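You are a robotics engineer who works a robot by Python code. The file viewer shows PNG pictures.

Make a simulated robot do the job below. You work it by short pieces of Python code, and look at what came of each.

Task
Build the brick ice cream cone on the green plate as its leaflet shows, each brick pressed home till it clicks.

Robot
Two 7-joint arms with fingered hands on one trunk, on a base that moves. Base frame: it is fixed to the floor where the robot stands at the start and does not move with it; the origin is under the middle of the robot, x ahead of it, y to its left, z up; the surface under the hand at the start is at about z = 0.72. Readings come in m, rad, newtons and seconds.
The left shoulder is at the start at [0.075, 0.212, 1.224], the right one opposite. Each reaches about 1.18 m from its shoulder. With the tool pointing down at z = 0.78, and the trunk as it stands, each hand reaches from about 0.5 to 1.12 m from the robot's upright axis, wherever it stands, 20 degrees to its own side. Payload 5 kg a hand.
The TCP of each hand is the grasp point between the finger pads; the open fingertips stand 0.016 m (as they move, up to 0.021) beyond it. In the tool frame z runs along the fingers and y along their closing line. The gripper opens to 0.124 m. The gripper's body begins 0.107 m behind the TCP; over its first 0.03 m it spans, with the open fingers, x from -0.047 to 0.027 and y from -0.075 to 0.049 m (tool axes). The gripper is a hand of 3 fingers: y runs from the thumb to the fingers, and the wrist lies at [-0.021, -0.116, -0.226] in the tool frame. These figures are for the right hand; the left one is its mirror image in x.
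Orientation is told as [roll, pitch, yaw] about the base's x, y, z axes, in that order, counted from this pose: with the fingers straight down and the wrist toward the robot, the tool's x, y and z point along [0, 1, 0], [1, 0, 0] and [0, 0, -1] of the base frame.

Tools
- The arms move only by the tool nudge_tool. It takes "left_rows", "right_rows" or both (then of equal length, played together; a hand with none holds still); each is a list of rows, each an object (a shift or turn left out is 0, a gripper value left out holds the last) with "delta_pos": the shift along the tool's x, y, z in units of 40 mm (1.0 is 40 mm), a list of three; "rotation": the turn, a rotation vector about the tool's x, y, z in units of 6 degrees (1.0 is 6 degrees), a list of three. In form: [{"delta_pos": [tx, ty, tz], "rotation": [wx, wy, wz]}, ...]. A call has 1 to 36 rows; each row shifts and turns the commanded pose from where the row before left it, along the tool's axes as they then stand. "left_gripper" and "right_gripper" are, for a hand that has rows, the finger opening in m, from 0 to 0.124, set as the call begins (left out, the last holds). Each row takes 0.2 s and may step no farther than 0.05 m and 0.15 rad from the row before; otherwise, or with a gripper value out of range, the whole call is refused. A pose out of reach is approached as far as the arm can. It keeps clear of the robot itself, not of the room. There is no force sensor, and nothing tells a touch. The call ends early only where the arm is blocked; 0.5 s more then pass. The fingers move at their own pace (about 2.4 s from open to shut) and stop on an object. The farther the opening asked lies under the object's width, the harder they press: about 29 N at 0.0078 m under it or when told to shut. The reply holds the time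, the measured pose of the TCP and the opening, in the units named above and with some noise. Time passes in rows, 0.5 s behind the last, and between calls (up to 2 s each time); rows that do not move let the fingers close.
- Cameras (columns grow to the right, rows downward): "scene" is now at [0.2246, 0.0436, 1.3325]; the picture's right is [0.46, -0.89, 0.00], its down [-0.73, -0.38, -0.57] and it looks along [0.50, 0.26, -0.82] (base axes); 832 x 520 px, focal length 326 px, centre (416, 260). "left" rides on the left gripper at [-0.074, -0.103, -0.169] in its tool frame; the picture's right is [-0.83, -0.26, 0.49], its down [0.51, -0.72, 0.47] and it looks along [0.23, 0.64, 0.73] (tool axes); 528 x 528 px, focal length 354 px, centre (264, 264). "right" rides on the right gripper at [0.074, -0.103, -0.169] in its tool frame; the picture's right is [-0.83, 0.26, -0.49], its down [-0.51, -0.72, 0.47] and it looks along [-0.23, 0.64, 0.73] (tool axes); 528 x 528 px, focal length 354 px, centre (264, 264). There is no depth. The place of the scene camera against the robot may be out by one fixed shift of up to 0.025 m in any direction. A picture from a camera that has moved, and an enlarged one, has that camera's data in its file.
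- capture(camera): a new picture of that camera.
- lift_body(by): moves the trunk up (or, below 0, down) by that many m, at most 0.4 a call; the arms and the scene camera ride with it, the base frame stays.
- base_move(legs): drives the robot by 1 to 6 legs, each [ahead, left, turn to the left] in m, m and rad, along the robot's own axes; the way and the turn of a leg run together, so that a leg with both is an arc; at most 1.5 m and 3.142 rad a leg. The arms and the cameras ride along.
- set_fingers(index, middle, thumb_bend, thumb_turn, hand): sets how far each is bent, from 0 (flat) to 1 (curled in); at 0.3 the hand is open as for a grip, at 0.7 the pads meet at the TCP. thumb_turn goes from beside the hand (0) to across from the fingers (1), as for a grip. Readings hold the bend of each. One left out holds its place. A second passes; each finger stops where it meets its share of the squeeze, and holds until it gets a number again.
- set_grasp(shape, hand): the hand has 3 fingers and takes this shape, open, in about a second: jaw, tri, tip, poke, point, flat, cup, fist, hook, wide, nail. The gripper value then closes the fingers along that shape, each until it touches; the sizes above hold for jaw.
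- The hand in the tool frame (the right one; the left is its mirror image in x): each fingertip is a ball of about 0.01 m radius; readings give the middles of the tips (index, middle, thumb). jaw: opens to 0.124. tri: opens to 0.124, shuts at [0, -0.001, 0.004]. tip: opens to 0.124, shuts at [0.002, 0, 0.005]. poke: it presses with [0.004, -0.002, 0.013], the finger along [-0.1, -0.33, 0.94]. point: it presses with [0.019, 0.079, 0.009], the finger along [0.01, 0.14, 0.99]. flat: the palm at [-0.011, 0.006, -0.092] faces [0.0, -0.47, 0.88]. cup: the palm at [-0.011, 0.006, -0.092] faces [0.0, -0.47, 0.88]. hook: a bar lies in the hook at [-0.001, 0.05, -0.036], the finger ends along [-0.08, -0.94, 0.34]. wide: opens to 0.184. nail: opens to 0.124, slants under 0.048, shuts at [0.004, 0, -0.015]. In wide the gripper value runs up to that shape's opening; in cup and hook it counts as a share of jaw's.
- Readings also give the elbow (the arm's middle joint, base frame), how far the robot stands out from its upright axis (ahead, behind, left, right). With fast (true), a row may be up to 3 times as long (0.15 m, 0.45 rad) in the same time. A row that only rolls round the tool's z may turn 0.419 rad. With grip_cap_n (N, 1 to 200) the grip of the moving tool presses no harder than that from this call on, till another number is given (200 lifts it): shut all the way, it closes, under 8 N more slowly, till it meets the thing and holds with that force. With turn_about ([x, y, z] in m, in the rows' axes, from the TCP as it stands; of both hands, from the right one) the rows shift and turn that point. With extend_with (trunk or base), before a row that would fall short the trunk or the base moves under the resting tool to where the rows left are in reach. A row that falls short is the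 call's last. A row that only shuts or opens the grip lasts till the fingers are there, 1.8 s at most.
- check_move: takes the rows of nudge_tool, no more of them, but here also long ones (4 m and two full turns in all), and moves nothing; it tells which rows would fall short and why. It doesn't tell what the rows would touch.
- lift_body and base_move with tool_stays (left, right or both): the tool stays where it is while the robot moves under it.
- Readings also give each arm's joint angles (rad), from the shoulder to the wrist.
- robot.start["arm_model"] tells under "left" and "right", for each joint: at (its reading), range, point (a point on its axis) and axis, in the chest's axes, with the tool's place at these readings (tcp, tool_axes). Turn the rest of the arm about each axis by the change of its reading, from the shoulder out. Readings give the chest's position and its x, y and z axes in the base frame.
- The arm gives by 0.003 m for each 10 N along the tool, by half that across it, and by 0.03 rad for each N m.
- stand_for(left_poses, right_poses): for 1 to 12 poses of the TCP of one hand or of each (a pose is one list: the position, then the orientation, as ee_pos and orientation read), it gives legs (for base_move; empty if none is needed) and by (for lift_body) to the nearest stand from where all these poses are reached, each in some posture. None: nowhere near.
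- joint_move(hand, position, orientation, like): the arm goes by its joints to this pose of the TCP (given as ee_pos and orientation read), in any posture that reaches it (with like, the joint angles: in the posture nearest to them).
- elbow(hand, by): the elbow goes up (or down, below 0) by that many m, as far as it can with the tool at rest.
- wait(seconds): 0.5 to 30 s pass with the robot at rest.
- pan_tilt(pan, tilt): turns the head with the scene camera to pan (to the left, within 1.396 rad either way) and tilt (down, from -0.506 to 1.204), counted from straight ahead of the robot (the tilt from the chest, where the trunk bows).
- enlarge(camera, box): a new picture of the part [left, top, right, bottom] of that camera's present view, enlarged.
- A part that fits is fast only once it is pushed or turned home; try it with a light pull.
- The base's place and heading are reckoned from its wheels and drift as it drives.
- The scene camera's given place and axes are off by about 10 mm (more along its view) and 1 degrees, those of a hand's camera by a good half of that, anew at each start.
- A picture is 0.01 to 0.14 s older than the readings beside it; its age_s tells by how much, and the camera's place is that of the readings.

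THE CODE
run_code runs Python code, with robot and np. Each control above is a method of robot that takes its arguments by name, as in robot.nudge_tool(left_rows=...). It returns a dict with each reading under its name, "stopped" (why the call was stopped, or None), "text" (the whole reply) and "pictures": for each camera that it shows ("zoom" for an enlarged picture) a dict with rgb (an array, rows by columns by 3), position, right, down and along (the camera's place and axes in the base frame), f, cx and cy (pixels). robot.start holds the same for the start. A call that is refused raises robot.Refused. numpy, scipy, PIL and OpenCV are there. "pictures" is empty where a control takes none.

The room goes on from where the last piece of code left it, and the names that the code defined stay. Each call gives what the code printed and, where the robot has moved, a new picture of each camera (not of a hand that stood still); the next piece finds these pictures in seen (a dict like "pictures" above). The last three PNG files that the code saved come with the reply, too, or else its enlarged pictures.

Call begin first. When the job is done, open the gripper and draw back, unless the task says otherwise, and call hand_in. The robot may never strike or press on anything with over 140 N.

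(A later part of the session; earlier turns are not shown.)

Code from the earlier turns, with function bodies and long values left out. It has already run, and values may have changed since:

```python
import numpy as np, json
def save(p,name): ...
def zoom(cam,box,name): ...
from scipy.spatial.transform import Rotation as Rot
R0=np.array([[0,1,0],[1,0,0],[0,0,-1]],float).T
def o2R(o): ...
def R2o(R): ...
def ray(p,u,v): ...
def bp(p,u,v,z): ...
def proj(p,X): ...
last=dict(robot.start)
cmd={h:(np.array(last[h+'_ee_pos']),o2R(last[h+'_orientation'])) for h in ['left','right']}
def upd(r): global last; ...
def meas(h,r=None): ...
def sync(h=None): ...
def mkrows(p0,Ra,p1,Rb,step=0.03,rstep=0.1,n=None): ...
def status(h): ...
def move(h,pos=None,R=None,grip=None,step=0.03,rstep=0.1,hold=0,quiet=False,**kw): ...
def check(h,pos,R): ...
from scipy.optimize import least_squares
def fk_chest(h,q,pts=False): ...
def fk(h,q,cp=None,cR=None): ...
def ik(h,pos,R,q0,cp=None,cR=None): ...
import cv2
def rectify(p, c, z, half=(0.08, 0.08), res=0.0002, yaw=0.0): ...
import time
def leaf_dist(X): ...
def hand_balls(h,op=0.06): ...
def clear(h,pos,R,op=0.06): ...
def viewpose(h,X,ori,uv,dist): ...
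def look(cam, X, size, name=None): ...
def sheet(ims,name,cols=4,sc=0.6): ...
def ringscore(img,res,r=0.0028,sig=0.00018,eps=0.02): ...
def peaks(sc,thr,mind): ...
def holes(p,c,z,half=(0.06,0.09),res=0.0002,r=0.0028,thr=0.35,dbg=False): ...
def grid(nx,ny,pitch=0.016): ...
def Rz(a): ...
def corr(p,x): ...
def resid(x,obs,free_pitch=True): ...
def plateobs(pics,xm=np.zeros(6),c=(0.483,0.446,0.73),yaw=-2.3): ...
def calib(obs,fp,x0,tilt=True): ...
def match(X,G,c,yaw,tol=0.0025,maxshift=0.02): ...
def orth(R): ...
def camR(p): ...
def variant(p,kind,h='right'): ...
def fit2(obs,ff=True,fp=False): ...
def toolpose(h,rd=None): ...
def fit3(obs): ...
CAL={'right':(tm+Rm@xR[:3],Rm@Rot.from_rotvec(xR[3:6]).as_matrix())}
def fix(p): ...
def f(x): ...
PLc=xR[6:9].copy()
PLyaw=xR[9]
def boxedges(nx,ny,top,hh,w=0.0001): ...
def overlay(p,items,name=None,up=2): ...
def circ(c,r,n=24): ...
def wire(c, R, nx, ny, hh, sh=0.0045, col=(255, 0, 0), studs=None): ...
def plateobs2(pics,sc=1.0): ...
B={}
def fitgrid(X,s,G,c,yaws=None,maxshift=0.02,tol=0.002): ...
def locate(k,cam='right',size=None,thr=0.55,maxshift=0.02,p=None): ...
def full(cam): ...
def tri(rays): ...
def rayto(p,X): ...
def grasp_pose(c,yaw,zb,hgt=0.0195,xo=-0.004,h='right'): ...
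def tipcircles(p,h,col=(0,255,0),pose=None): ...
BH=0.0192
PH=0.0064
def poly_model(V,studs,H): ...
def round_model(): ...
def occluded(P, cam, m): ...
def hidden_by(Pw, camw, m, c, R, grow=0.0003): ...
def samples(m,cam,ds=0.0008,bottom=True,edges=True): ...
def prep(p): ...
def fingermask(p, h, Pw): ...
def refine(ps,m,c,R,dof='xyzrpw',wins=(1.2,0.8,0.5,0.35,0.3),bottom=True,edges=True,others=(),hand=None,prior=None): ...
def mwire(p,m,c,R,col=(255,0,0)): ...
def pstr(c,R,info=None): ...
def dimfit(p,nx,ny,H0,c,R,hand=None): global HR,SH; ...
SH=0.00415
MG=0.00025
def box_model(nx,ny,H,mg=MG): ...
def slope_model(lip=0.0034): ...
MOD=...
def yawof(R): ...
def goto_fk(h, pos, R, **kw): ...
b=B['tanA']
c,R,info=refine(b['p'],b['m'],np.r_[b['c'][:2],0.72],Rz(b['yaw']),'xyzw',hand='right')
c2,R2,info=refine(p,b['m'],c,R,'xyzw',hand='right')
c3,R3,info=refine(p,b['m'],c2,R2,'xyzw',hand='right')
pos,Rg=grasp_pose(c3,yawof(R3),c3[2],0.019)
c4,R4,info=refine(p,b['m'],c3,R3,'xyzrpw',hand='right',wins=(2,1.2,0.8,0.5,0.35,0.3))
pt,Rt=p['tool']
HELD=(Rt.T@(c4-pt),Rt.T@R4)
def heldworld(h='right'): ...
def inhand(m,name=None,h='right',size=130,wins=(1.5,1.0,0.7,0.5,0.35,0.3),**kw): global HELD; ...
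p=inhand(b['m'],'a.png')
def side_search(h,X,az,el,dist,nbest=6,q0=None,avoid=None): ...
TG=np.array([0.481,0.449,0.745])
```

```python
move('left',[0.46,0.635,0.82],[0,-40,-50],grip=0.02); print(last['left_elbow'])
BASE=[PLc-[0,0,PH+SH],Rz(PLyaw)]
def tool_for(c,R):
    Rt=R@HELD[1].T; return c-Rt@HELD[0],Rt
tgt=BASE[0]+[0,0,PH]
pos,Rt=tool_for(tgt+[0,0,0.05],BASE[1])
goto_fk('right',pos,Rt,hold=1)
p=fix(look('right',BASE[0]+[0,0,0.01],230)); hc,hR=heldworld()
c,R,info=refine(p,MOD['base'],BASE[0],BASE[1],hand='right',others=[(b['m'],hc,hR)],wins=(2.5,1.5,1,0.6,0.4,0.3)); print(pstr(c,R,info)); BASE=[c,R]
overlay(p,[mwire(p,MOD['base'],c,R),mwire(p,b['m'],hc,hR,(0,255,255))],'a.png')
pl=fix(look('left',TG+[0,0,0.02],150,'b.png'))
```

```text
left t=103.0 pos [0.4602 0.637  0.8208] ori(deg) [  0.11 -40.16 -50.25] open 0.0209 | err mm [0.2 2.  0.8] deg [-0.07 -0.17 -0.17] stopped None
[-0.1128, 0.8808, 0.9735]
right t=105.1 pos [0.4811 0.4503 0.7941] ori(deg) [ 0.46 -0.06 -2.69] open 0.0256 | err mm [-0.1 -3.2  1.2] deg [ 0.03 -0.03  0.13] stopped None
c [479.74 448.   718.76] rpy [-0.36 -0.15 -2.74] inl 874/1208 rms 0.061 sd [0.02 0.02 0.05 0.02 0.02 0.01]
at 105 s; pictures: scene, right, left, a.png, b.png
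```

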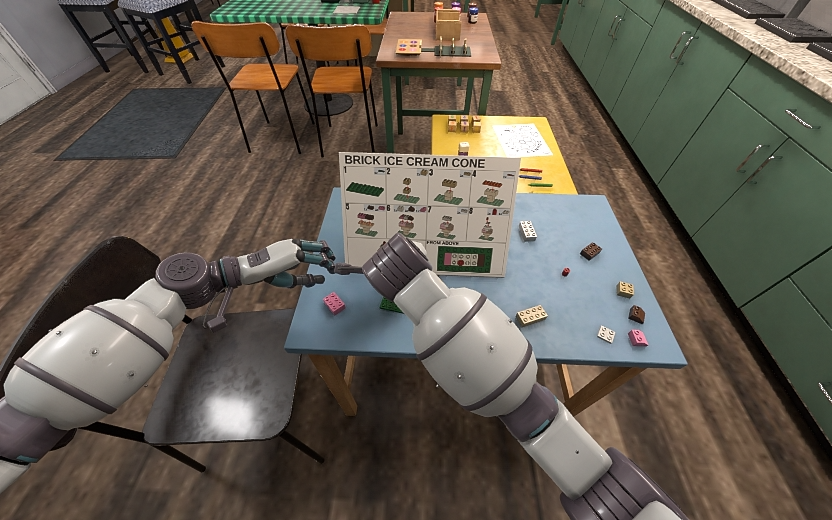

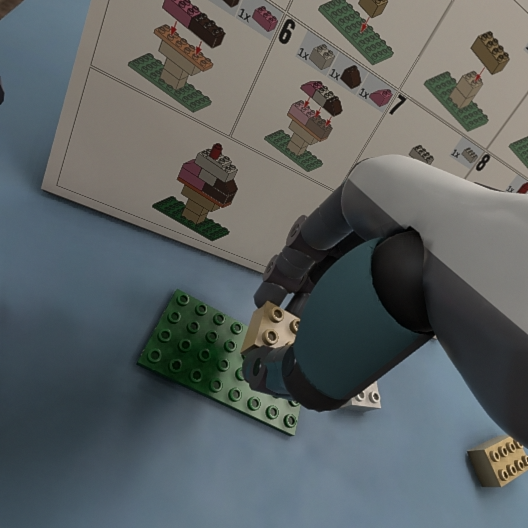

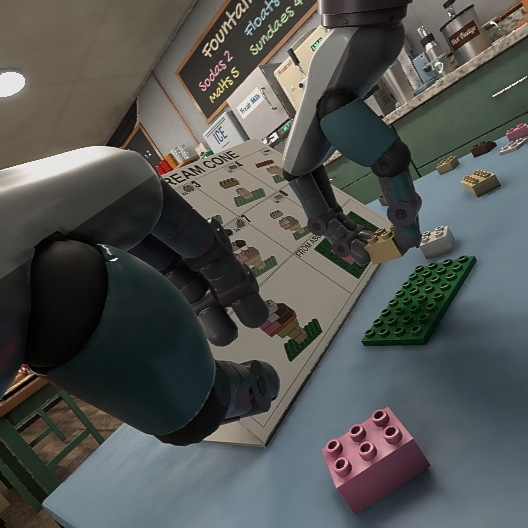

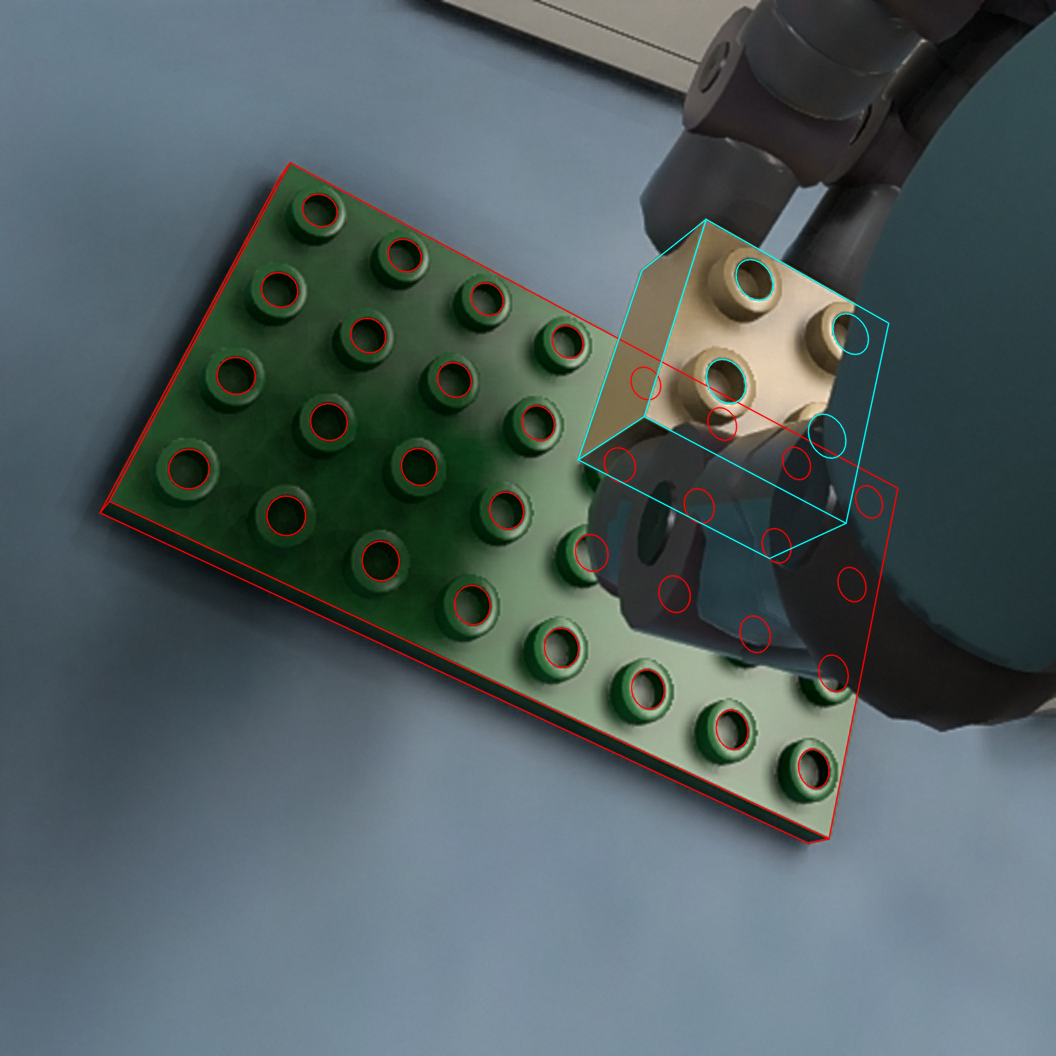

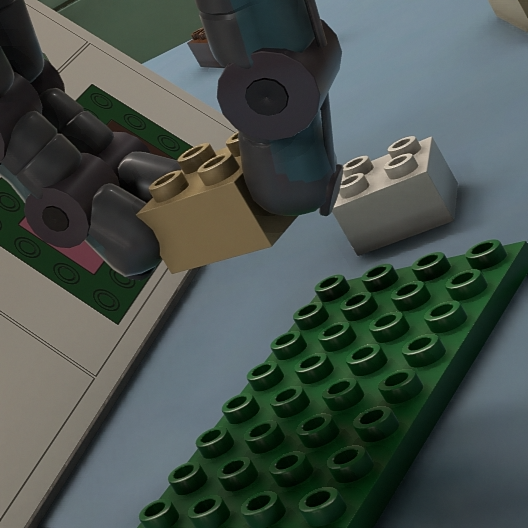

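```python
STRUCT=[(MOD['base'],np.zeros(3),np.eye(3))]   # parts in the build frame (origin: bottom centre of green plate)
def edgesearch(p,P,T,c,R,win):
    lab=prep(p); Hh,W=lab.shape[:2]; Pw=P@R.T+c
    uv=proj(p,Pw); tv=proj(p,Pw+T@R.T*1e-4)-uv; tv/=np.linalg.norm(tv,axis=1,keepdims=True); nv=np.stack([tv[:,1],-tv[:,0]],1)
    sc=p['f']/np.linalg.norm(Pw.mean(0)-p['position'])/1000
    w=max(2.0,win*sc); ts=np.arange(-np.ceil(w)-2,np.ceil(w)+2.01,0.5)
    ok=(uv[:,0]>w+4)&(uv[:,0]<W-w-4)&(uv[:,1]>w+4)&(uv[:,1]<Hh-w-4)
    P,uv,tv,nv=P[ok],uv[ok],tv[ok],nv[ok]
    if len(P)==0: return None
    prof=0
    for a in(-1.5,0,1.5):
        Q=(uv[:,None]+nv[:,None]*ts[None,:,None]+tv[:,None]*a-0.5).astype('float32'); prof=prof+cv2.remap(lab,Q[...,0],Q[...,1],cv2.INTER_LINEAR)/3
    g=np.linalg.norm(prof[:,3:-1]-prof[:,1:-3],axis=2); tt=ts[2:-2]
    k=(g*np.exp(-0.5*(tt/(w*1.2))**2))[:,1:-1].argmax(1)+1; ar=np.arange(len(k))
    g0,g1,g2=g[ar,k-1],g[ar,k],g[ar,k+1]; good=(g1>=g0)&(g1>=g2)&(g1>0.02)
    t=tt[k]+0.5*np.clip(0.5*(g0-g2)/(g0-2*g1+g2-1e-9),-0.5,0.5)
    return (p,P[good],(uv+nv*t[:,None])[good],nv[good],sc,np.minimum(1,g1[good]/0.08),len(P))
def visible_samples(p,parts,c,R,others,hand):
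    Ps=[];Ts=[]; cam=(p['position']-c)@R
    for i,(m,ci,Ri) in enumerate(parts):
        P,T,K=samples(m,(cam-ci)@Ri,ds=0.001); P=P@Ri.T+ci; T=T@Ri.T; ok=np.ones(len(P),bool)
        for j,(m2,c2,R2) in enumerate(parts):
            if j!=i:
                d=cam-P; d/=np.linalg.norm(d,axis=1,keepdims=True); ok&=~hidden_by(P+d*0.0006,cam,m2,c2,R2,0.0)
        Ps.append(P[ok]);Ts.append(T[ok])
    P=np.vstack(Ps);T=np.vstack(Ts); Pw=P@R.T+c; ok=np.ones(len(P),bool)
    d=p['position']-Pw; d/=np.linalg.norm(d,axis=1,keepdims=True)
    for (m2,c2,R2) in others: ok&=~hidden_by(Pw+d*0.0008,p['position'],m2,c2,R2,0.0001)
    if 'balls' in p:
        for cb,r in p['balls']:
            t=((cb-Pw)*d).sum(1); ok&=~((t>0)&(np.linalg.norm(Pw+d*t[:,None]-cb,axis=1)<r))
    if p.get('cam')=='right' and 'u0' in p:
        uv=(proj(p,Pw)-[p['cx'],p['cy']])/p['f']*354.4+264
        ok&=~((uv[:,0]>300+np.maximum(0,320-uv[:,1])*0.55)&(uv[:,1]>150)&(uv[:,1]<410))
    return P[ok],T[ok]
def addballs(p,h='right'):
    rd=p['read']; pt,Rt=toolpose(h,rd); L=[]
    for i,t_ in enumerate(rd[h+'_fingertips']):
        t_=np.array(t_); sg=-1 if i==2 else 1
        for o,r in (((0,0,0),0.009),((0,sg*0.007,-0.007),0.0105),((0,sg*0.014,-0.015),0.012),((0,sg*0.018,-0.028),0.013)): L.append((pt+Rt@(t_+o),r))
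    p['balls']=L; p['u0']=1; return p
def refineN(ps,parts,c,R,dof='xyzrpw',wins=(1.2,0.8,0.5,0.35,0.3),others=(),piv=None,wp=0.003):
    c=np.array(c,float); R=R.copy(); idx=['xyzrpw'.index(k) for k in dof]
    piv=parts[-1][1]+[0,0,parts[-1][0]['H']] if piv is None else piv
    for it,win in enumerate(wins):
        if it%2==0: SM=[visible_samples(p,parts,c,R,others,None) for p in ps]
        data=[edgesearch(p,P,T,c,R,win) for p,(P,T) in zip(ps,SM) if len(P)]; data=[d for d in data if d is not None and len(d[1])]
        def pose(x):
            v=np.zeros(6); v[idx]=x; Rn=Rot.from_rotvec(v[3:]/20).as_matrix()@R
            return c+R@piv+v[:3]/1000-Rn@piv,Rn
        def res(x):
            cc,Rn=pose(x); return np.concatenate([((proj(p,P@Rn.T+cc)-U)*N).sum(1)/sc*np.sqrt(wt) for p,P,U,N,sc,wt,_ in data]+[x*wp])
        s=least_squares(res,np.zeros(len(idx)),loss='cauchy',f_scale=max(0.07,win*0.25)); c,R=pose(s.x)
    r=s.fun[:-len(idx)]; inl=np.abs(r)<0.15; J=s.jac; cov=np.linalg.inv(J.T@J)*max(r[inl].std(),0.03)**2*4
    return c,R,dict(n=sum(d[6] for d in data),inl=int(inl.sum()),rms=float(r[inl].std()),sd=np.sqrt(np.diag(cov)))
def coarse(ps,parts,c,R,others=(),rng=5.0):
    # 2-D shift search in the first picture; returns c shifted across the view
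    p=ps[0]; P,T=visible_samples(p,parts,c,R,others,None); Pw=P@R.T+c; lab=cv2.GaussianBlur(prep(p),(0,0),1.2)
    gx=cv2.Sobel(lab,cv2.CV_32F,1,0)/8; gy=cv2.Sobel(lab,cv2.CV_32F,0,1)/8; mag=np.sqrt((gx**2+gy**2).sum(2))+0.012; gx/=mag[...,None]; gy/=mag[...,None]
    Jxx,Jxy,Jyy=(gx*gx).sum(2),(gx*gy).sum(2),(gy*gy).sum(2)
    uv=proj(p,Pw); tv=proj(p,Pw+T@R.T*1e-4)-uv; tv/=np.linalg.norm(tv,axis=1,keepdims=True); nx_,ny_=tv[:,1],-tv[:,0]
    dist=(Pw.mean(0)-p['position'])@p['along']; sc=p['f']/dist/1000; n=int(rng*sc); Hh,W=Jxx.shape; best=(-1e9,0,0)
    U=np.round(uv-0.5).astype(int); k=(U[:,0]>=n)&(U[:,0]<W-n)&(U[:,1]>=n)&(U[:,1]<Hh-n); U,nx_,ny_=U[k],nx_[k],ny_[k]
    acc=np.zeros((2*n+1,2*n+1))
    for (u,v),a,b_ in zip(U,nx_,ny_):
        sl=(slice(v-n,v+n+1),slice(u-n,u+n+1)); acc+=(a*a-b_*b_)*(Jxx[sl]-Jyy[sl])+4*a*b_*Jxy[sl]
    dv,du=np.unravel_index(acc.argmax(),acc.shape)
    return c+(p['right']*(du-n)+p['down']*(dv-n))/sc/1000
def toframe(p,c,R):
    q=dict(p); q['position']=(p['position']-c)@R
    for k in('right','down','along'): q[k]=p[k]@R
    if 'balls' in p: q['balls']=[((b_-c)@R,r) for b_,r in p['balls']]
    return q
SEEN={'right':[BASE[0].copy(),BASE[1].copy()],'left':[BASE[0].copy(),BASE[1].copy()]}   # build pose as each camera sees it
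def shots(cam,Xs,spans):
    out=[]
    for X,sp in zip(Xs,spans):
        pt,Rt=toolpose(cam); cpos=pt+Rt@CAL[cam][0]; Rc=Rt@CAL[cam][1]; d=Rc.T@(X-cpos)
        u,v=264+354.4*d[0]/d[2],264+354.4*d[1]/d[2]; w=int(np.clip(354.4*sp/d[2],88,400))
        l=int(np.clip(u-w/2,0,528-w)); t=int(np.clip(v-w/2,0,528-w))
        p=dict(robot.enlarge(camera=cam,box=[l,t,l+w,t+w])['pictures']['zoom']); p['cam']=cam; p['read']={k:v for k,v in last.items() if k not in('text','arm_model','pictures')}
        out.append(addballs(fix(p),ACT))
    return out
ACT='right'
def measure(m,cams=('right','left'),guess=None,show=True,rng=4.0,span=0.065,dof='xyzrpw',verbose=True):
    # pose of a piece (held, or at guess in the build frame) in the build frame
    global HELD
    if guess is None:
        hc,hR=heldworld(ACT); c0,R0_=SEEN[ACT]; g=((hc-c0)@R0_,R0_.T@hR)
    else: g=guess
    views=[];ims=[]
    for cam in cams:
        c0,R0_=SEEN[cam]; top=c0+R0_@(g[0]+[0,0,m['H']*0.5]); mid=c0+R0_@np.array([0,0,max(0.005,g[0][2]*0.5)])
        ps=shots(cam,[mid,top],[max(0.15,g[0][2]*1.1+0.06),span]); oth=[(m,c0+R0_@g[0],R0_@g[1])]
        c1=coarse(ps,STRUCT,c0,R0_,oth,rng)
        c1,R1,info=refineN(ps,STRUCT,c1,R0_,others=oth,wins=(1.0,0.7,0.5,0.35,0.3,0.3))
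        SEEN[cam]=[c1,R1]
        if verbose: print(' ',cam,'build',pstr(c1,R1,info))
        qs=[toframe(p,c1,R1) for p in ps]; views.append(qs)
        if cam==ACT and guess is None: g=((hc-c1)@R1,R1.T@hR)
    parts=[(m,np.zeros(3),np.eye(3))]
    c,R=g
    if guess is not None or ACT not in cams: c=coarse([views[0][1]],parts,c,R,STRUCT,2.0)
    c,R,info=refineN([v[1] for v in views],parts,c,R,dof,others=STRUCT,wins=(1.0,0.7,0.5,0.35,0.3,0.3))
    print('  piece',pstr(c,R,info))
    if guess is None and ACT in cams:
        c1,R1=SEEN[ACT]; pt,Rt=toolpose(ACT); HELD=(Rt.T@(c1+R1@c-pt),Rt.T@R1@R)
        if verbose: print('  in hand',pstr(HELD[0],R0@HELD[1]))
    global VIEWS; VIEWS=views
    if show:
        for v in views: ims.append(overlay(v[1],[mwire(v[1],m,c,R,(0,255,255))],up=1))
        for v in views: ims.append(np.asarray(v[0]['rgb']))
        sheet(ims,'a.png',len(views),1)
    return c,R
t0=time.time(); SEEN['left'][0]=SEEN['left'][0]+[0,0,0.002]
c,R=measure(b['m'],rng=6); print(time.time()-t0)
overlay(VIEWS[1][0],[mwire(VIEWS[1][0],*STRUCT[0])],'b.png')
```

```text
right build c [479.68 448.02 718.86] rpy [-0.42 -0.16 -2.75] inl 841/1147 rms 0.059 sd [0.02 0.02 0.06 0.02 0.02 0.01]
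  left build c [480.7  447.3  721.46] rpy [-0.27 -0.37 -2.33] inl 1030/1562 rms 0.056 sd [0.06 0.09 0.05 0.01 0.01 0.01]
  piece c [-1.62 -0.82 56.56] rpy [0.51 0.65 0.38] inl 310/498 rms 0.061 sd [0.03 0.03 0.03 0.03 0.03 0.03]
  in hand c [-3.94 -1.84 17.2 ] rpy [-0.39  0.45  0.34]
5.472111940383911
at 105 s; pictures: a.png, b.png
```

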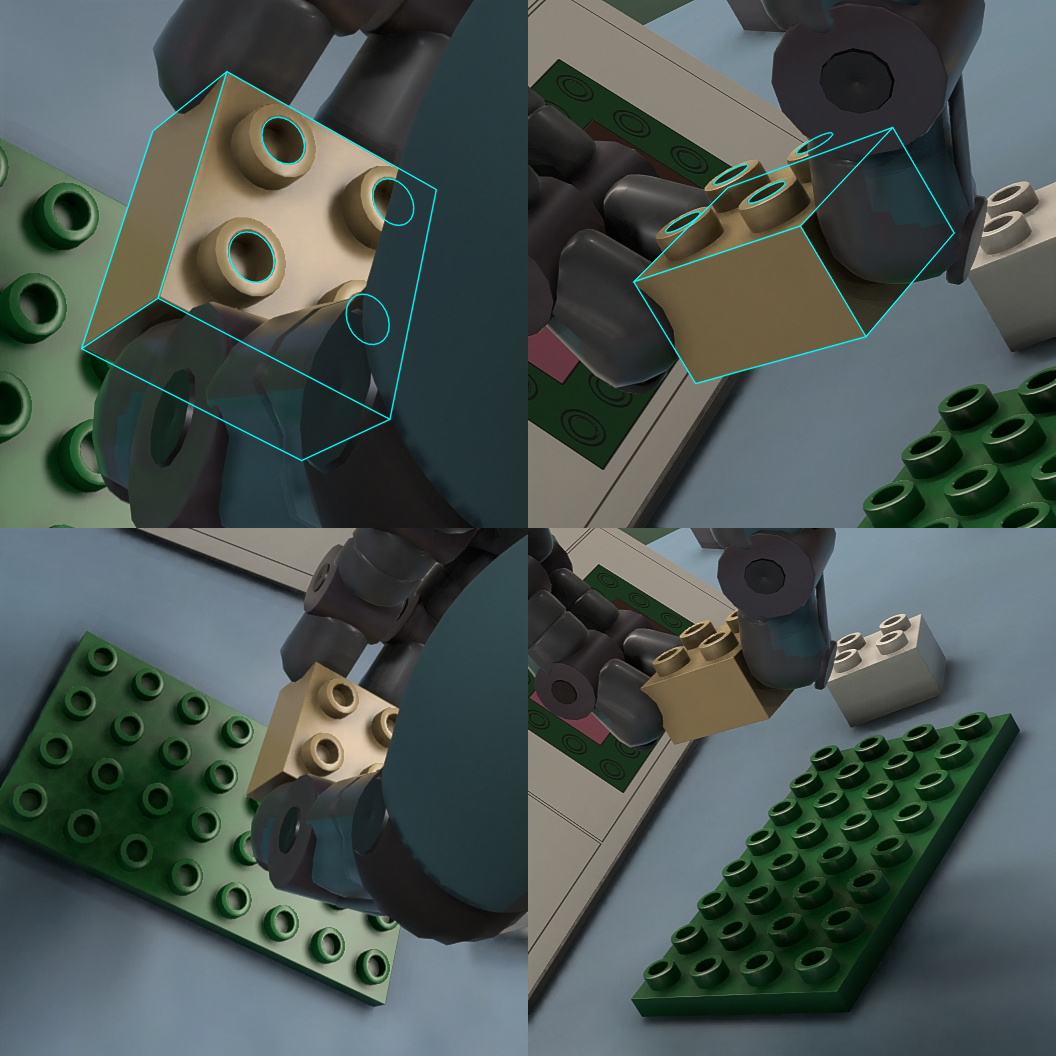

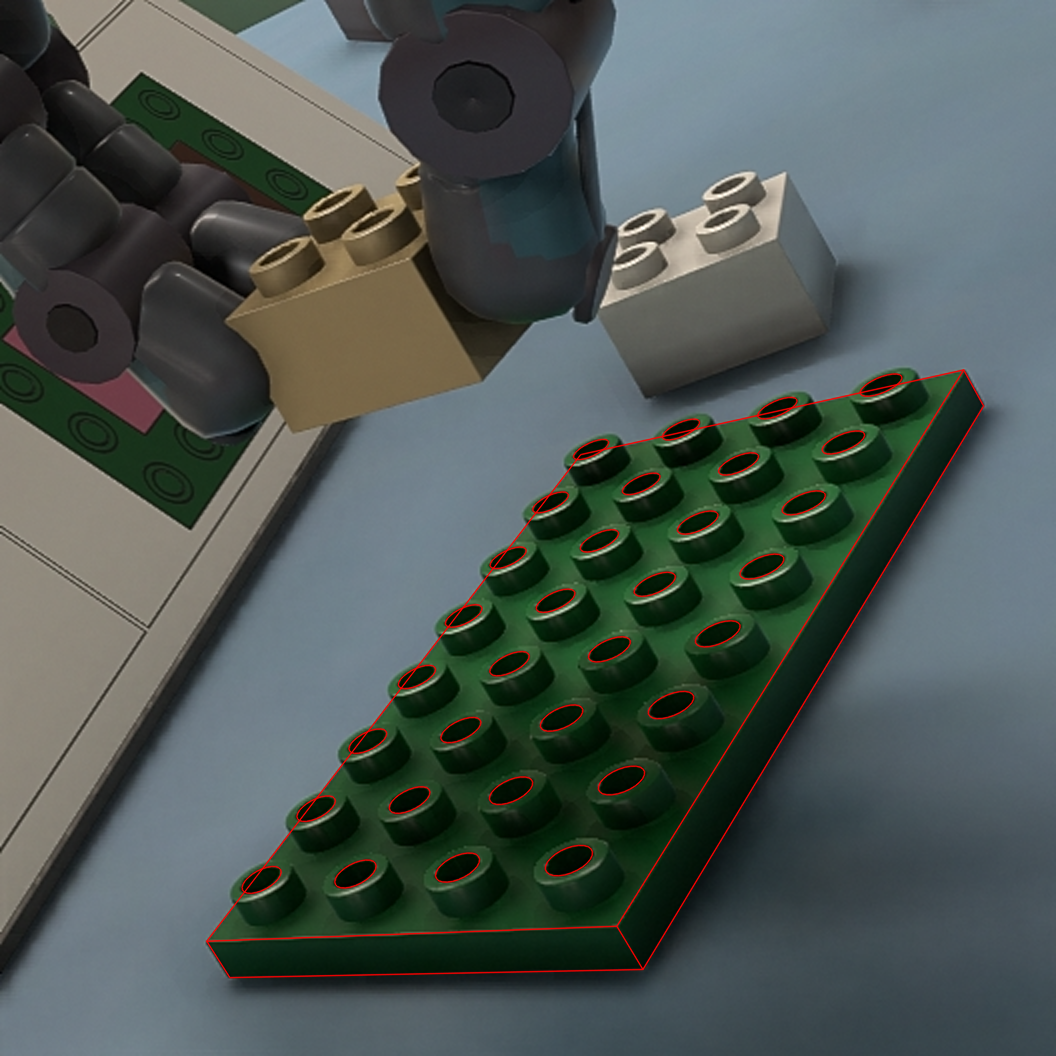

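```python
def correct(c,R,ct,Rt_=np.eye(3),gain=1.0,step=0.008,rot=True,hold=1,quiet=True):
    # move the held piece from (c,R) to (ct,Rt_) in the build frame
    c0,Rb=SEEN[ACT]; dR=Rb@Rt_@R.T@Rb.T if rot else np.eye(3); dR=Rot.from_rotvec(Rot.from_matrix(dR).as_rotvec()*gain).as_matrix()
    pt,Rt=toolpose(ACT); arm=pt-(c0+Rb@c)
    d=Rb@(np.array(ct)-c); d[:2]*=gain
    return move(ACT,cmd[ACT][0]+d+(dR@arm-arm),dR@cmd[ACT][1],step=step,hold=hold,quiet=quiet)
T1=np.array([0,0,PH])
correct(c,R,T1+[0,0,0.012]); c,R=measure(b['m'],show=False)
correct(c,R,T1+[0,0,0.0065],step=0.004); c,R=measure(b['m'])
```

```text
right build c [479.98 448.45 718.85] rpy [-0.58 -0.17 -2.81] inl 776/987 rms 0.058 sd [0.03 0.02 0.07 0.02 0.02 0.01]
  left build c [480.32 447.43 721.22] rpy [-0.32 -0.31 -2.22] inl 897/1513 rms 0.065 sd [0.07 0.11 0.06 0.01 0.01 0.01]
  piece c [ 1.56  1.11 17.59] rpy [ 0.25 -0.07  0.4 ] inl 334/500 rms 0.051 sd [0.03 0.02 0.03 0.03 0.02 0.02]
  in hand c [-3.98 -1.68 17.41] rpy [-0.38  0.36  0.35]
  right build c [480.01 448.64 718.65] rpy [-0.56 -0.17 -2.81] inl 743/947 rms 0.059 sd [0.03 0.02 0.06 0.02 0.02 0.01]
  left build c [480.25 447.58 721.04] rpy [-0.32 -0.23 -2.22] inl 807/1325 rms 0.066 sd [0.08 0.12 0.07 0.01 0.01 0.01]
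  piece c [ 0.29  0.41 13.57] rpy [-0.19 -0.23 -0.09] inl 349/498 rms 0.049 sd [0.02 0.02 0.02 0.02 0.03 0.02]
  in hand c [-3.92 -1.74 17.3 ] rpy [-0.36  0.33  0.35]
at 107 s; pictures: scene, right, a.png
```

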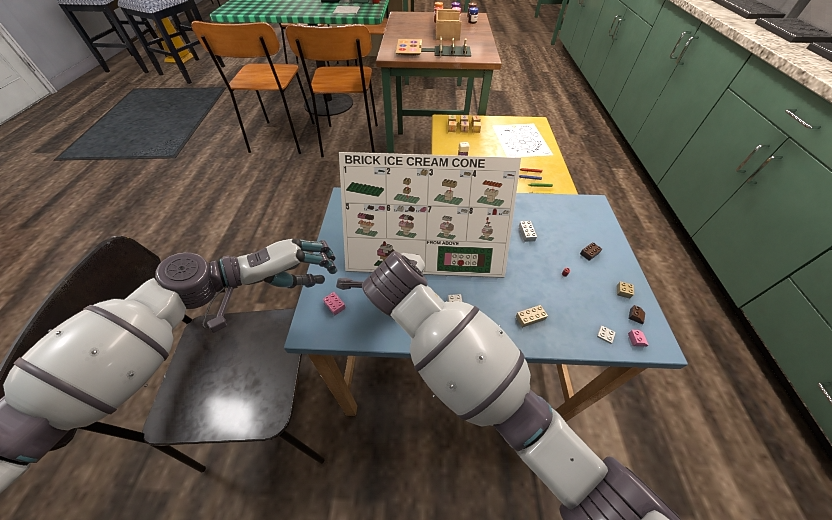

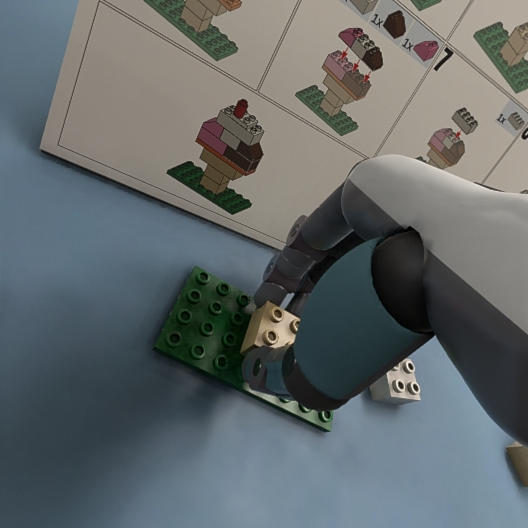

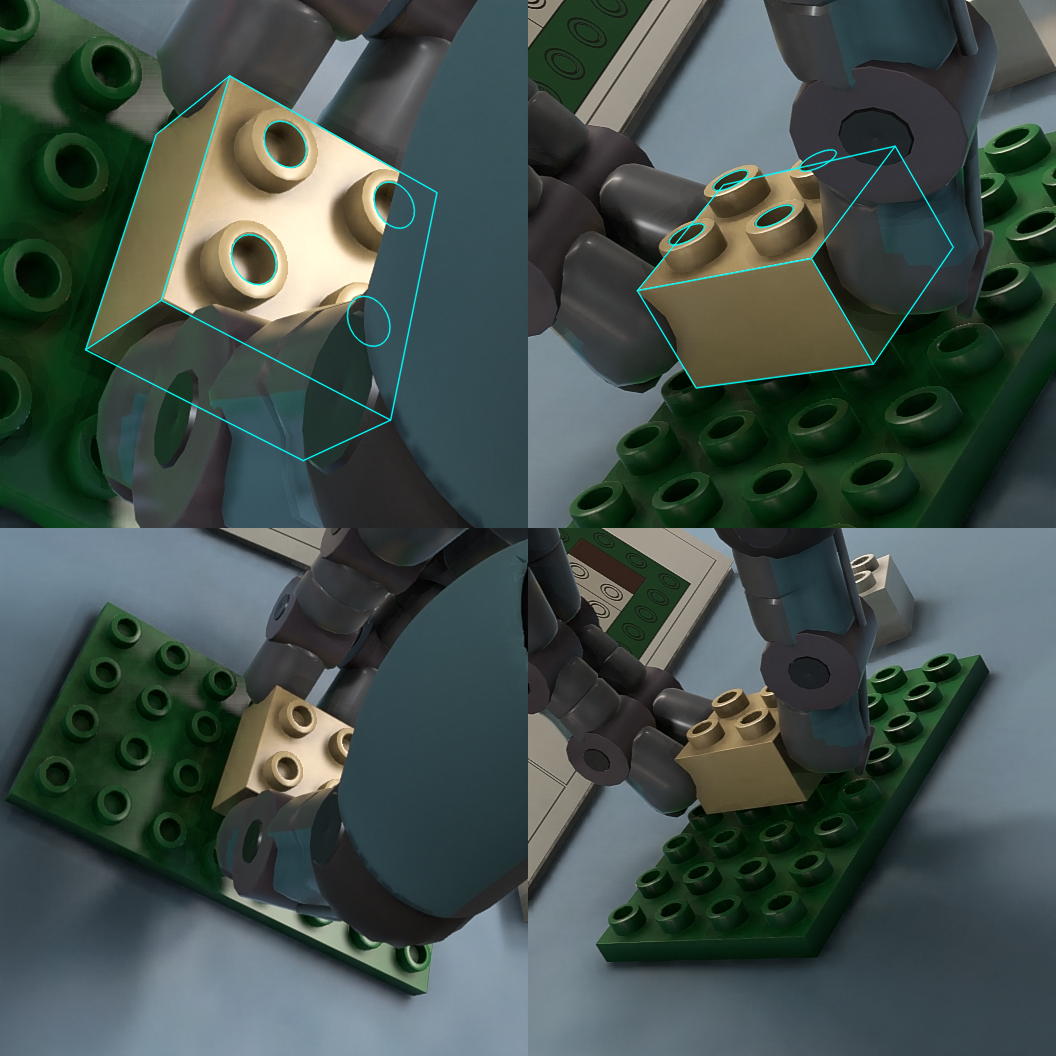

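```python
def down(dz,dxy=(0,0),hold=1,step=0.002):
    Rb=SEEN[ACT][1]; return move(ACT,cmd[ACT][0]+Rb@np.array([dxy[0],dxy[1],0])-[0,0,dz],step=step,hold=hold,quiet=True)
def lag():
    return ((toolpose(ACT)[0]-cmd[ACT][0])*1000).round(2)
print('start lag',lag(),cmd['right'][0].round(4))
down(0.002,-c[:2]*0.7); print('lag',lag()); c,R=measure(b['m'],show=False,verbose=False)
for i in range(3):
    down(0.0015); print('lag',lag(),last['stopped']); c,R=measure(b['m'],show=(i==2),verbose=False); print('  held',(HELD[0]*1000).round(2))
```

```text
start lag [ 0.81  0.01 -0.49] [0.4812 0.4531 0.75  ]
lag [0.05 0.07 0.67]
  piece c [-1.    0.07 12.32] rpy [-0.76 -0.58 -1.01] inl 366/502 rms 0.054 sd [0.03 0.02 0.03 0.02 0.03 0.02]
lag [ 0.81 -1.14  1.22] None
  piece c [-0.84 -0.99 10.99] rpy [-1.06 -0.3  -1.99] inl 344/512 rms 0.053 sd [0.03 0.02 0.02 0.02 0.03 0.02]
  held [-3.9  -2.   17.28]
lag [-0.17 -0.81  1.78] None
  piece c [-0.85 -1.02 10.77] rpy [ 0.27 -0.94 -2.12] inl 353/503 rms 0.053 sd [0.03 0.02 0.02 0.02 0.03 0.02]
  held [-4.26 -1.97 17.26]
lag [-0.62  0.06  2.74] None
  piece c [-0.76 -0.98 10.71] rpy [ 0.42 -0.8  -1.7 ] inl 341/509 rms 0.054 sd [0.03 0.02 0.03 0.02 0.03 0.02]
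  held [-4.41 -1.94 17.04]
at 110 s; pictures: scene, a.png
```

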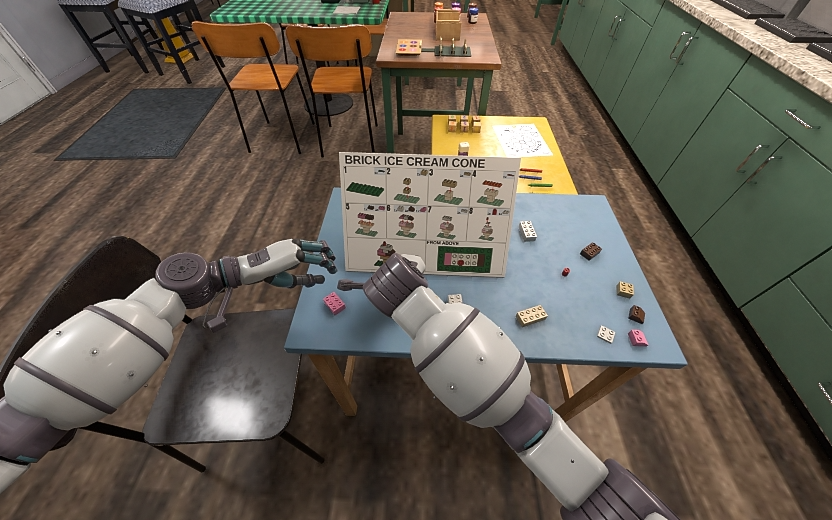

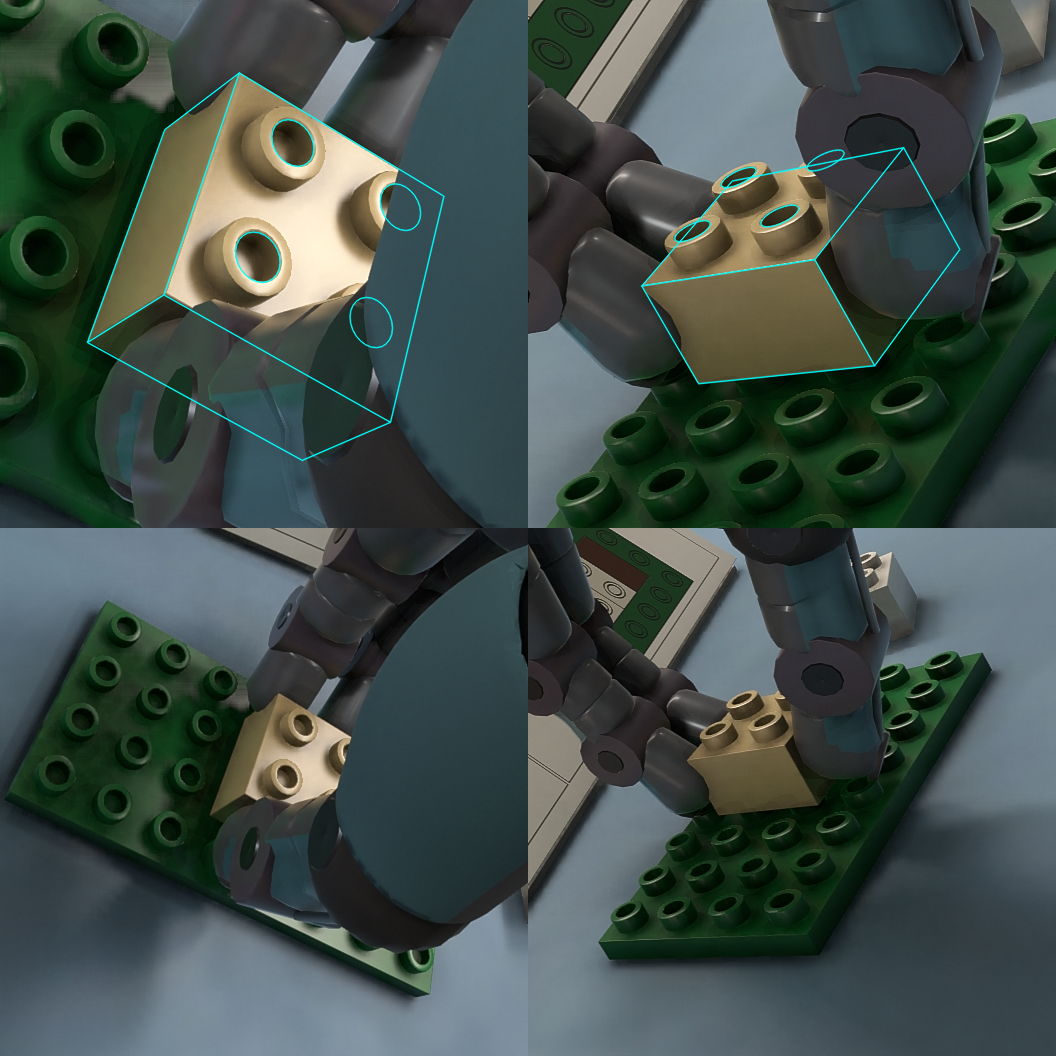

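```python
print(last['right_fingertips'],last['right_opening'],last['right_orientation'])
down(-0.006); print('lag',lag()); c,R=measure(b['m'],show=False); print(last['right_fingertips'],last['right_opening'])
upd(robot.wait(seconds=2)); c,R=measure(b['m'],show=False); print(last['right_fingertips'],last['right_opening'])
upd(robot.wait(seconds=2)); c,R=measure(b['m'],show=True); print(last['right_fingertips'],last['right_opening'])
```

```text
[[0.007, 0.021, 0.0049], [-0.0165, 0.022, 0.0039], [0.0, -0.0251, 0.0044]] 0.0251 [-0.005, -0.014, -0.059]
lag [-1.69 -0.55 -1.79]
  right build c [478.91 448.85 718.2 ] rpy [-0.52 -0.2  -2.77] inl 690/893 rms 0.057 sd [0.03 0.02 0.06 0.02 0.02 0.01]
  left build c [479.36 447.02 721.06] rpy [-0.3  -0.28 -2.26] inl 784/1242 rms 0.062 sd [0.07 0.11 0.06 0.01 0.01 0.01]
  piece c [-1.43 -1.4  12.08] rpy [-0.72 -1.29 -1.7 ] inl 339/507 rms 0.053 sd [0.03 0.02 0.03 0.02 0.03 0.02]
  in hand c [-4.64 -1.91 17.43] rpy [-0.87 -0.74 -1.24]
[[0.007, 0.021, 0.0049], [-0.0165, 0.022, 0.0039], [0.0, -0.0251, 0.0044]] 0.0251
  right build c [478.79 448.74 718.07] rpy [-0.5  -0.18 -2.76] inl 713/896 rms 0.058 sd [0.03 0.02 0.06 0.02 0.02 0.01]
  left build c [479.72 447.63 720.59] rpy [-0.23 -0.31 -2.26] inl 783/1255 rms 0.060 sd [0.07 0.1  0.06 0.01 0.01 0.01]
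  piece c [-1.36 -1.39 12.32] rpy [-1.38 -0.69  0.78] inl 362/510 rms 0.050 sd [0.02 0.02 0.02 0.02 0.03 0.02]
  in hand c [-4.76 -2.04 17.3 ] rpy [-1.47 -0.11  1.24]
[[0.0096, 0.0205, 0.0063], [-0.0151, 0.0221, 0.0044], [-0.0005, -0.025, 0.0037]] 0.0254
  right build c [478.83 448.72 718.09] rpy [-0.49 -0.21 -2.76] inl 704/886 rms 0.057 sd [0.03 0.02 0.05 0.02 0.02 0.01]
  left build c [479.74 447.65 720.65] rpy [-0.23 -0.34 -2.24] inl 760/1246 rms 0.062 sd [0.08 0.12 0.07 0.01 0.01 0.01]
  piece c [-1.53 -1.09 12.29] rpy [-0.86 -0.88  0.29] inl 356/506 rms 0.051 sd [0.03 0.02 0.02 0.02 0.03 0.02]
  in hand c [-4.48 -2.19 17.31] rpy [-0.95 -0.33  0.76]
[[0.0096, 0.0205, 0.0063], [-0.0167, 0.0226, 0.0043], [0.0009, -0.0252, 0.0035]] 0.0254
at 115 s; pictures: scene, a.png
```

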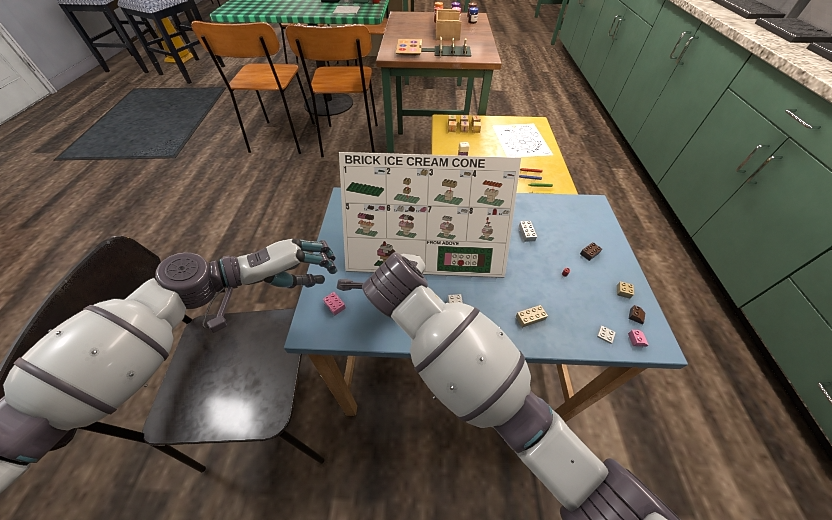

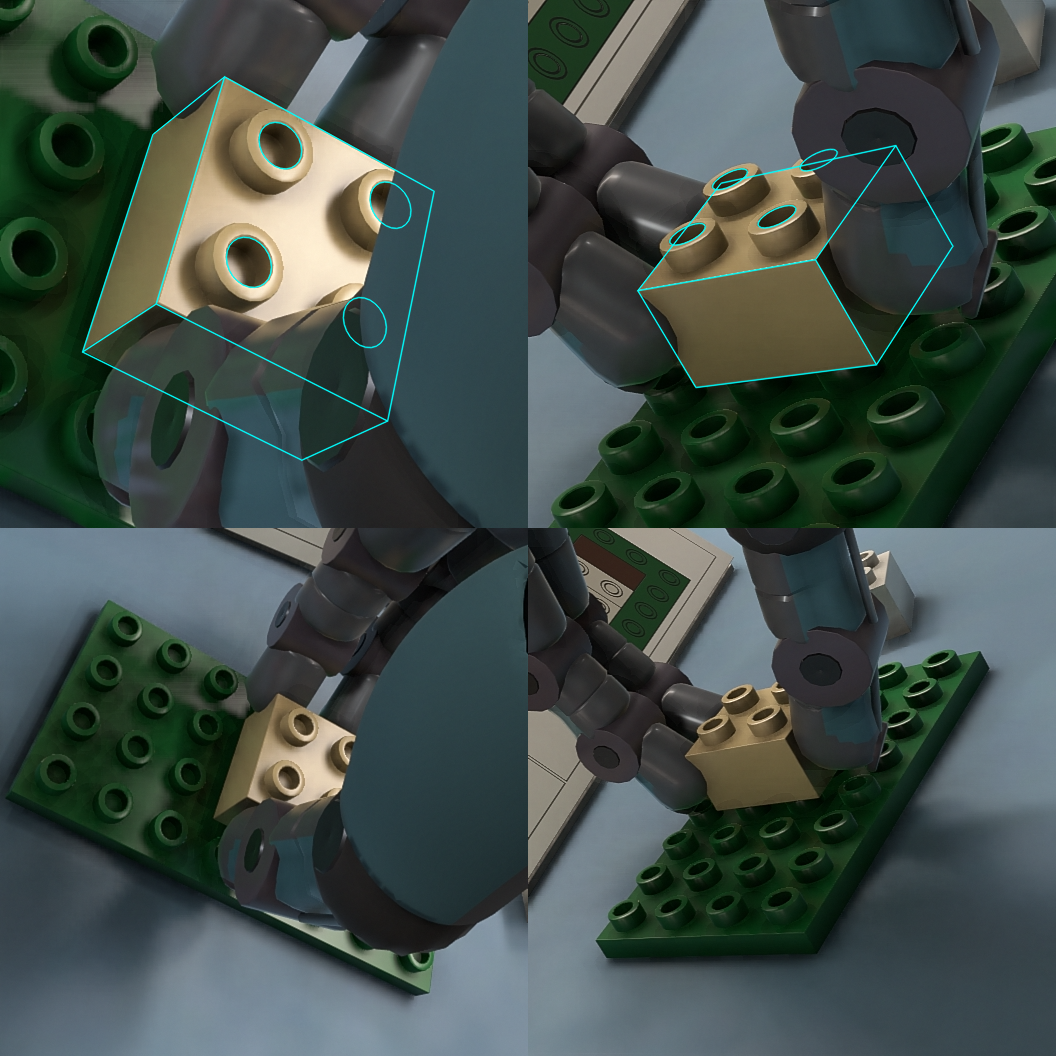

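```python
def path(h,offs,rots=None,**kw):
    # offs: world offsets from the present command, one per row; ends at the last
    p0,Ra=cmd[h]; rows=[]; pp,Rp=p0,Ra
    for i,o in enumerate(offs):
        p=p0+np.array(o); Rn=Ra if rots is None else Rot.from_rotvec(rots[i]).as_matrix()@Ra
        rows+=mkrows(pp,Rp,p,Rn,n=1); pp,Rp=p,Rn
    r=upd(robot.nudge_tool(**{h+'_rows':rows},**kw)); cmd[h]=(pp,Rp)
    if r['stopped']: print('STOPPED',r['stopped'])
    return r
def wiggle(dz,rad=0.001,turns=2,n=6,ramp=1.0):
    N=turns*n; offs=[]
    for i in range(1,N+1):
        a=2*np.pi*i/n; r_=rad*min(1,i/2)
        offs.append([r_*np.cos(a),r_*np.sin(a),-dz*min(1,i/(N*ramp))])
    offs+=[[0,0,-dz]]*2
    return path(ACT,offs)
Rh=Rot.from_euler('xyz',np.radians([-0.8,-0.8,0])).as_matrix()
correct(c,Rh,T1+[0,0,0.0060]); print('lag',lag()); c,R=measure(b['m'],show=False,verbose=False)
if np.linalg.norm(c[:2])>0.0005:
    correct(c,R,T1+[0,0,0.0060],rot=False,gain=0.7); print('lag',lag()); c,R=measure(b['m'],show=False,verbose=False)
```

```text
lag [-0.56 -0.84  0.03]
  piece c [-0.26  0.1  12.97] rpy [-0.05 -0.15  0.31] inl 346/501 rms 0.050 sd [0.03 0.02 0.02 0.02 0.03 0.02]
at 116 s; pictures: scene, 255_zoom.png, 256_zoom.png, 257_zoom.png
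```

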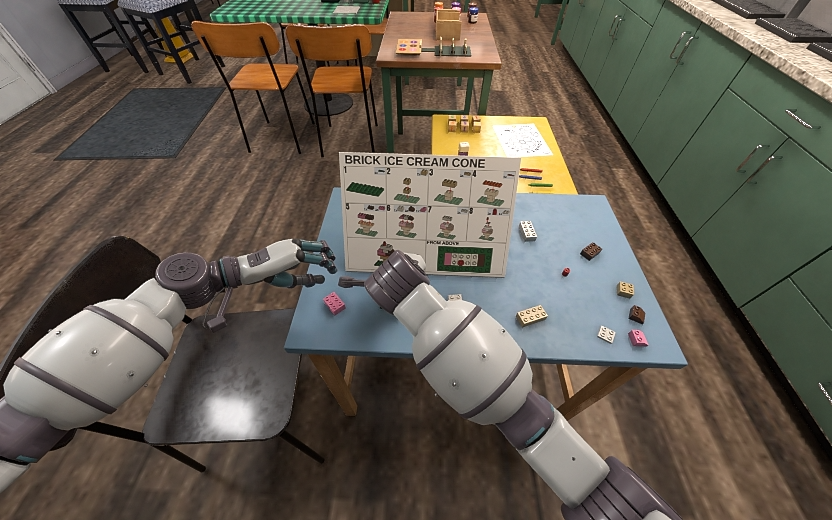

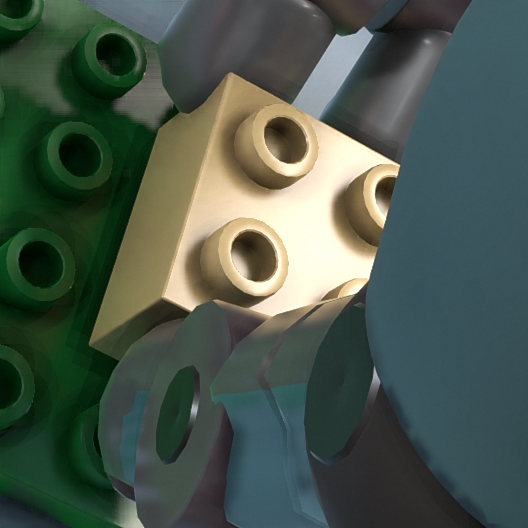

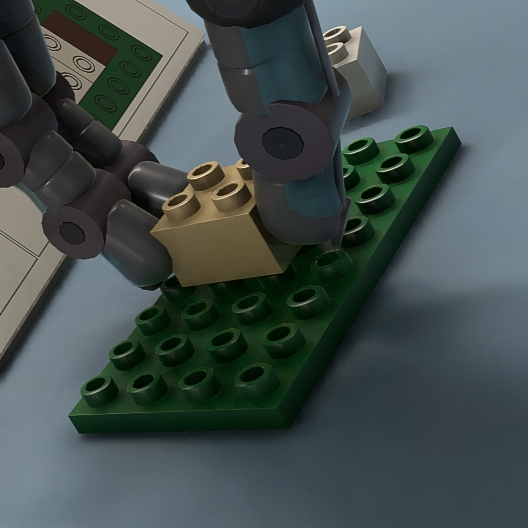

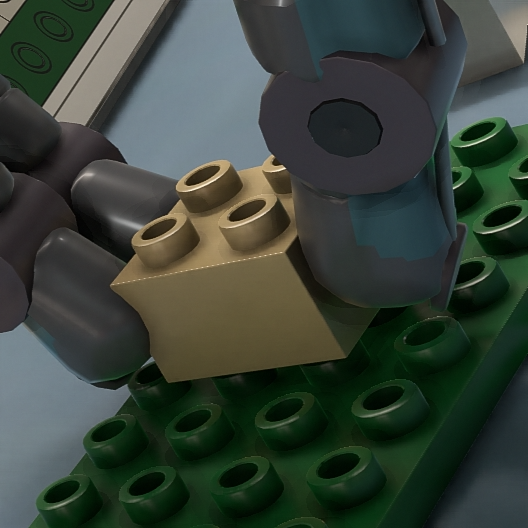

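```python
down(0.0045,(0.0003,0),step=0.0015); print('lag',lag()); c,R=measure(b['m'],show=True,verbose=True)
```

```text
lag [-0.67  0.24  1.72]
  right build c [479.22 449.35 719.05] rpy [-0.49 -0.13 -2.8 ] inl 692/904 rms 0.061 sd [0.03 0.02 0.07 0.02 0.02 0.01]
  left build c [479.84 447.62 721.27] rpy [-0.22 -0.35 -2.24] inl 828/1328 rms 0.064 sd [0.08 0.11 0.06 0.01 0.01 0.01]
  piece c [ 0.77  0.37 10.66] rpy [-0.07  0.27 -0.33] inl 357/502 rms 0.055 sd [0.03 0.02 0.03 0.02 0.03 0.02]
  in hand c [-4.33 -2.23 17.11] rpy [-1.09  0.11  0.1 ]
at 117 s; pictures: scene, a.png
```

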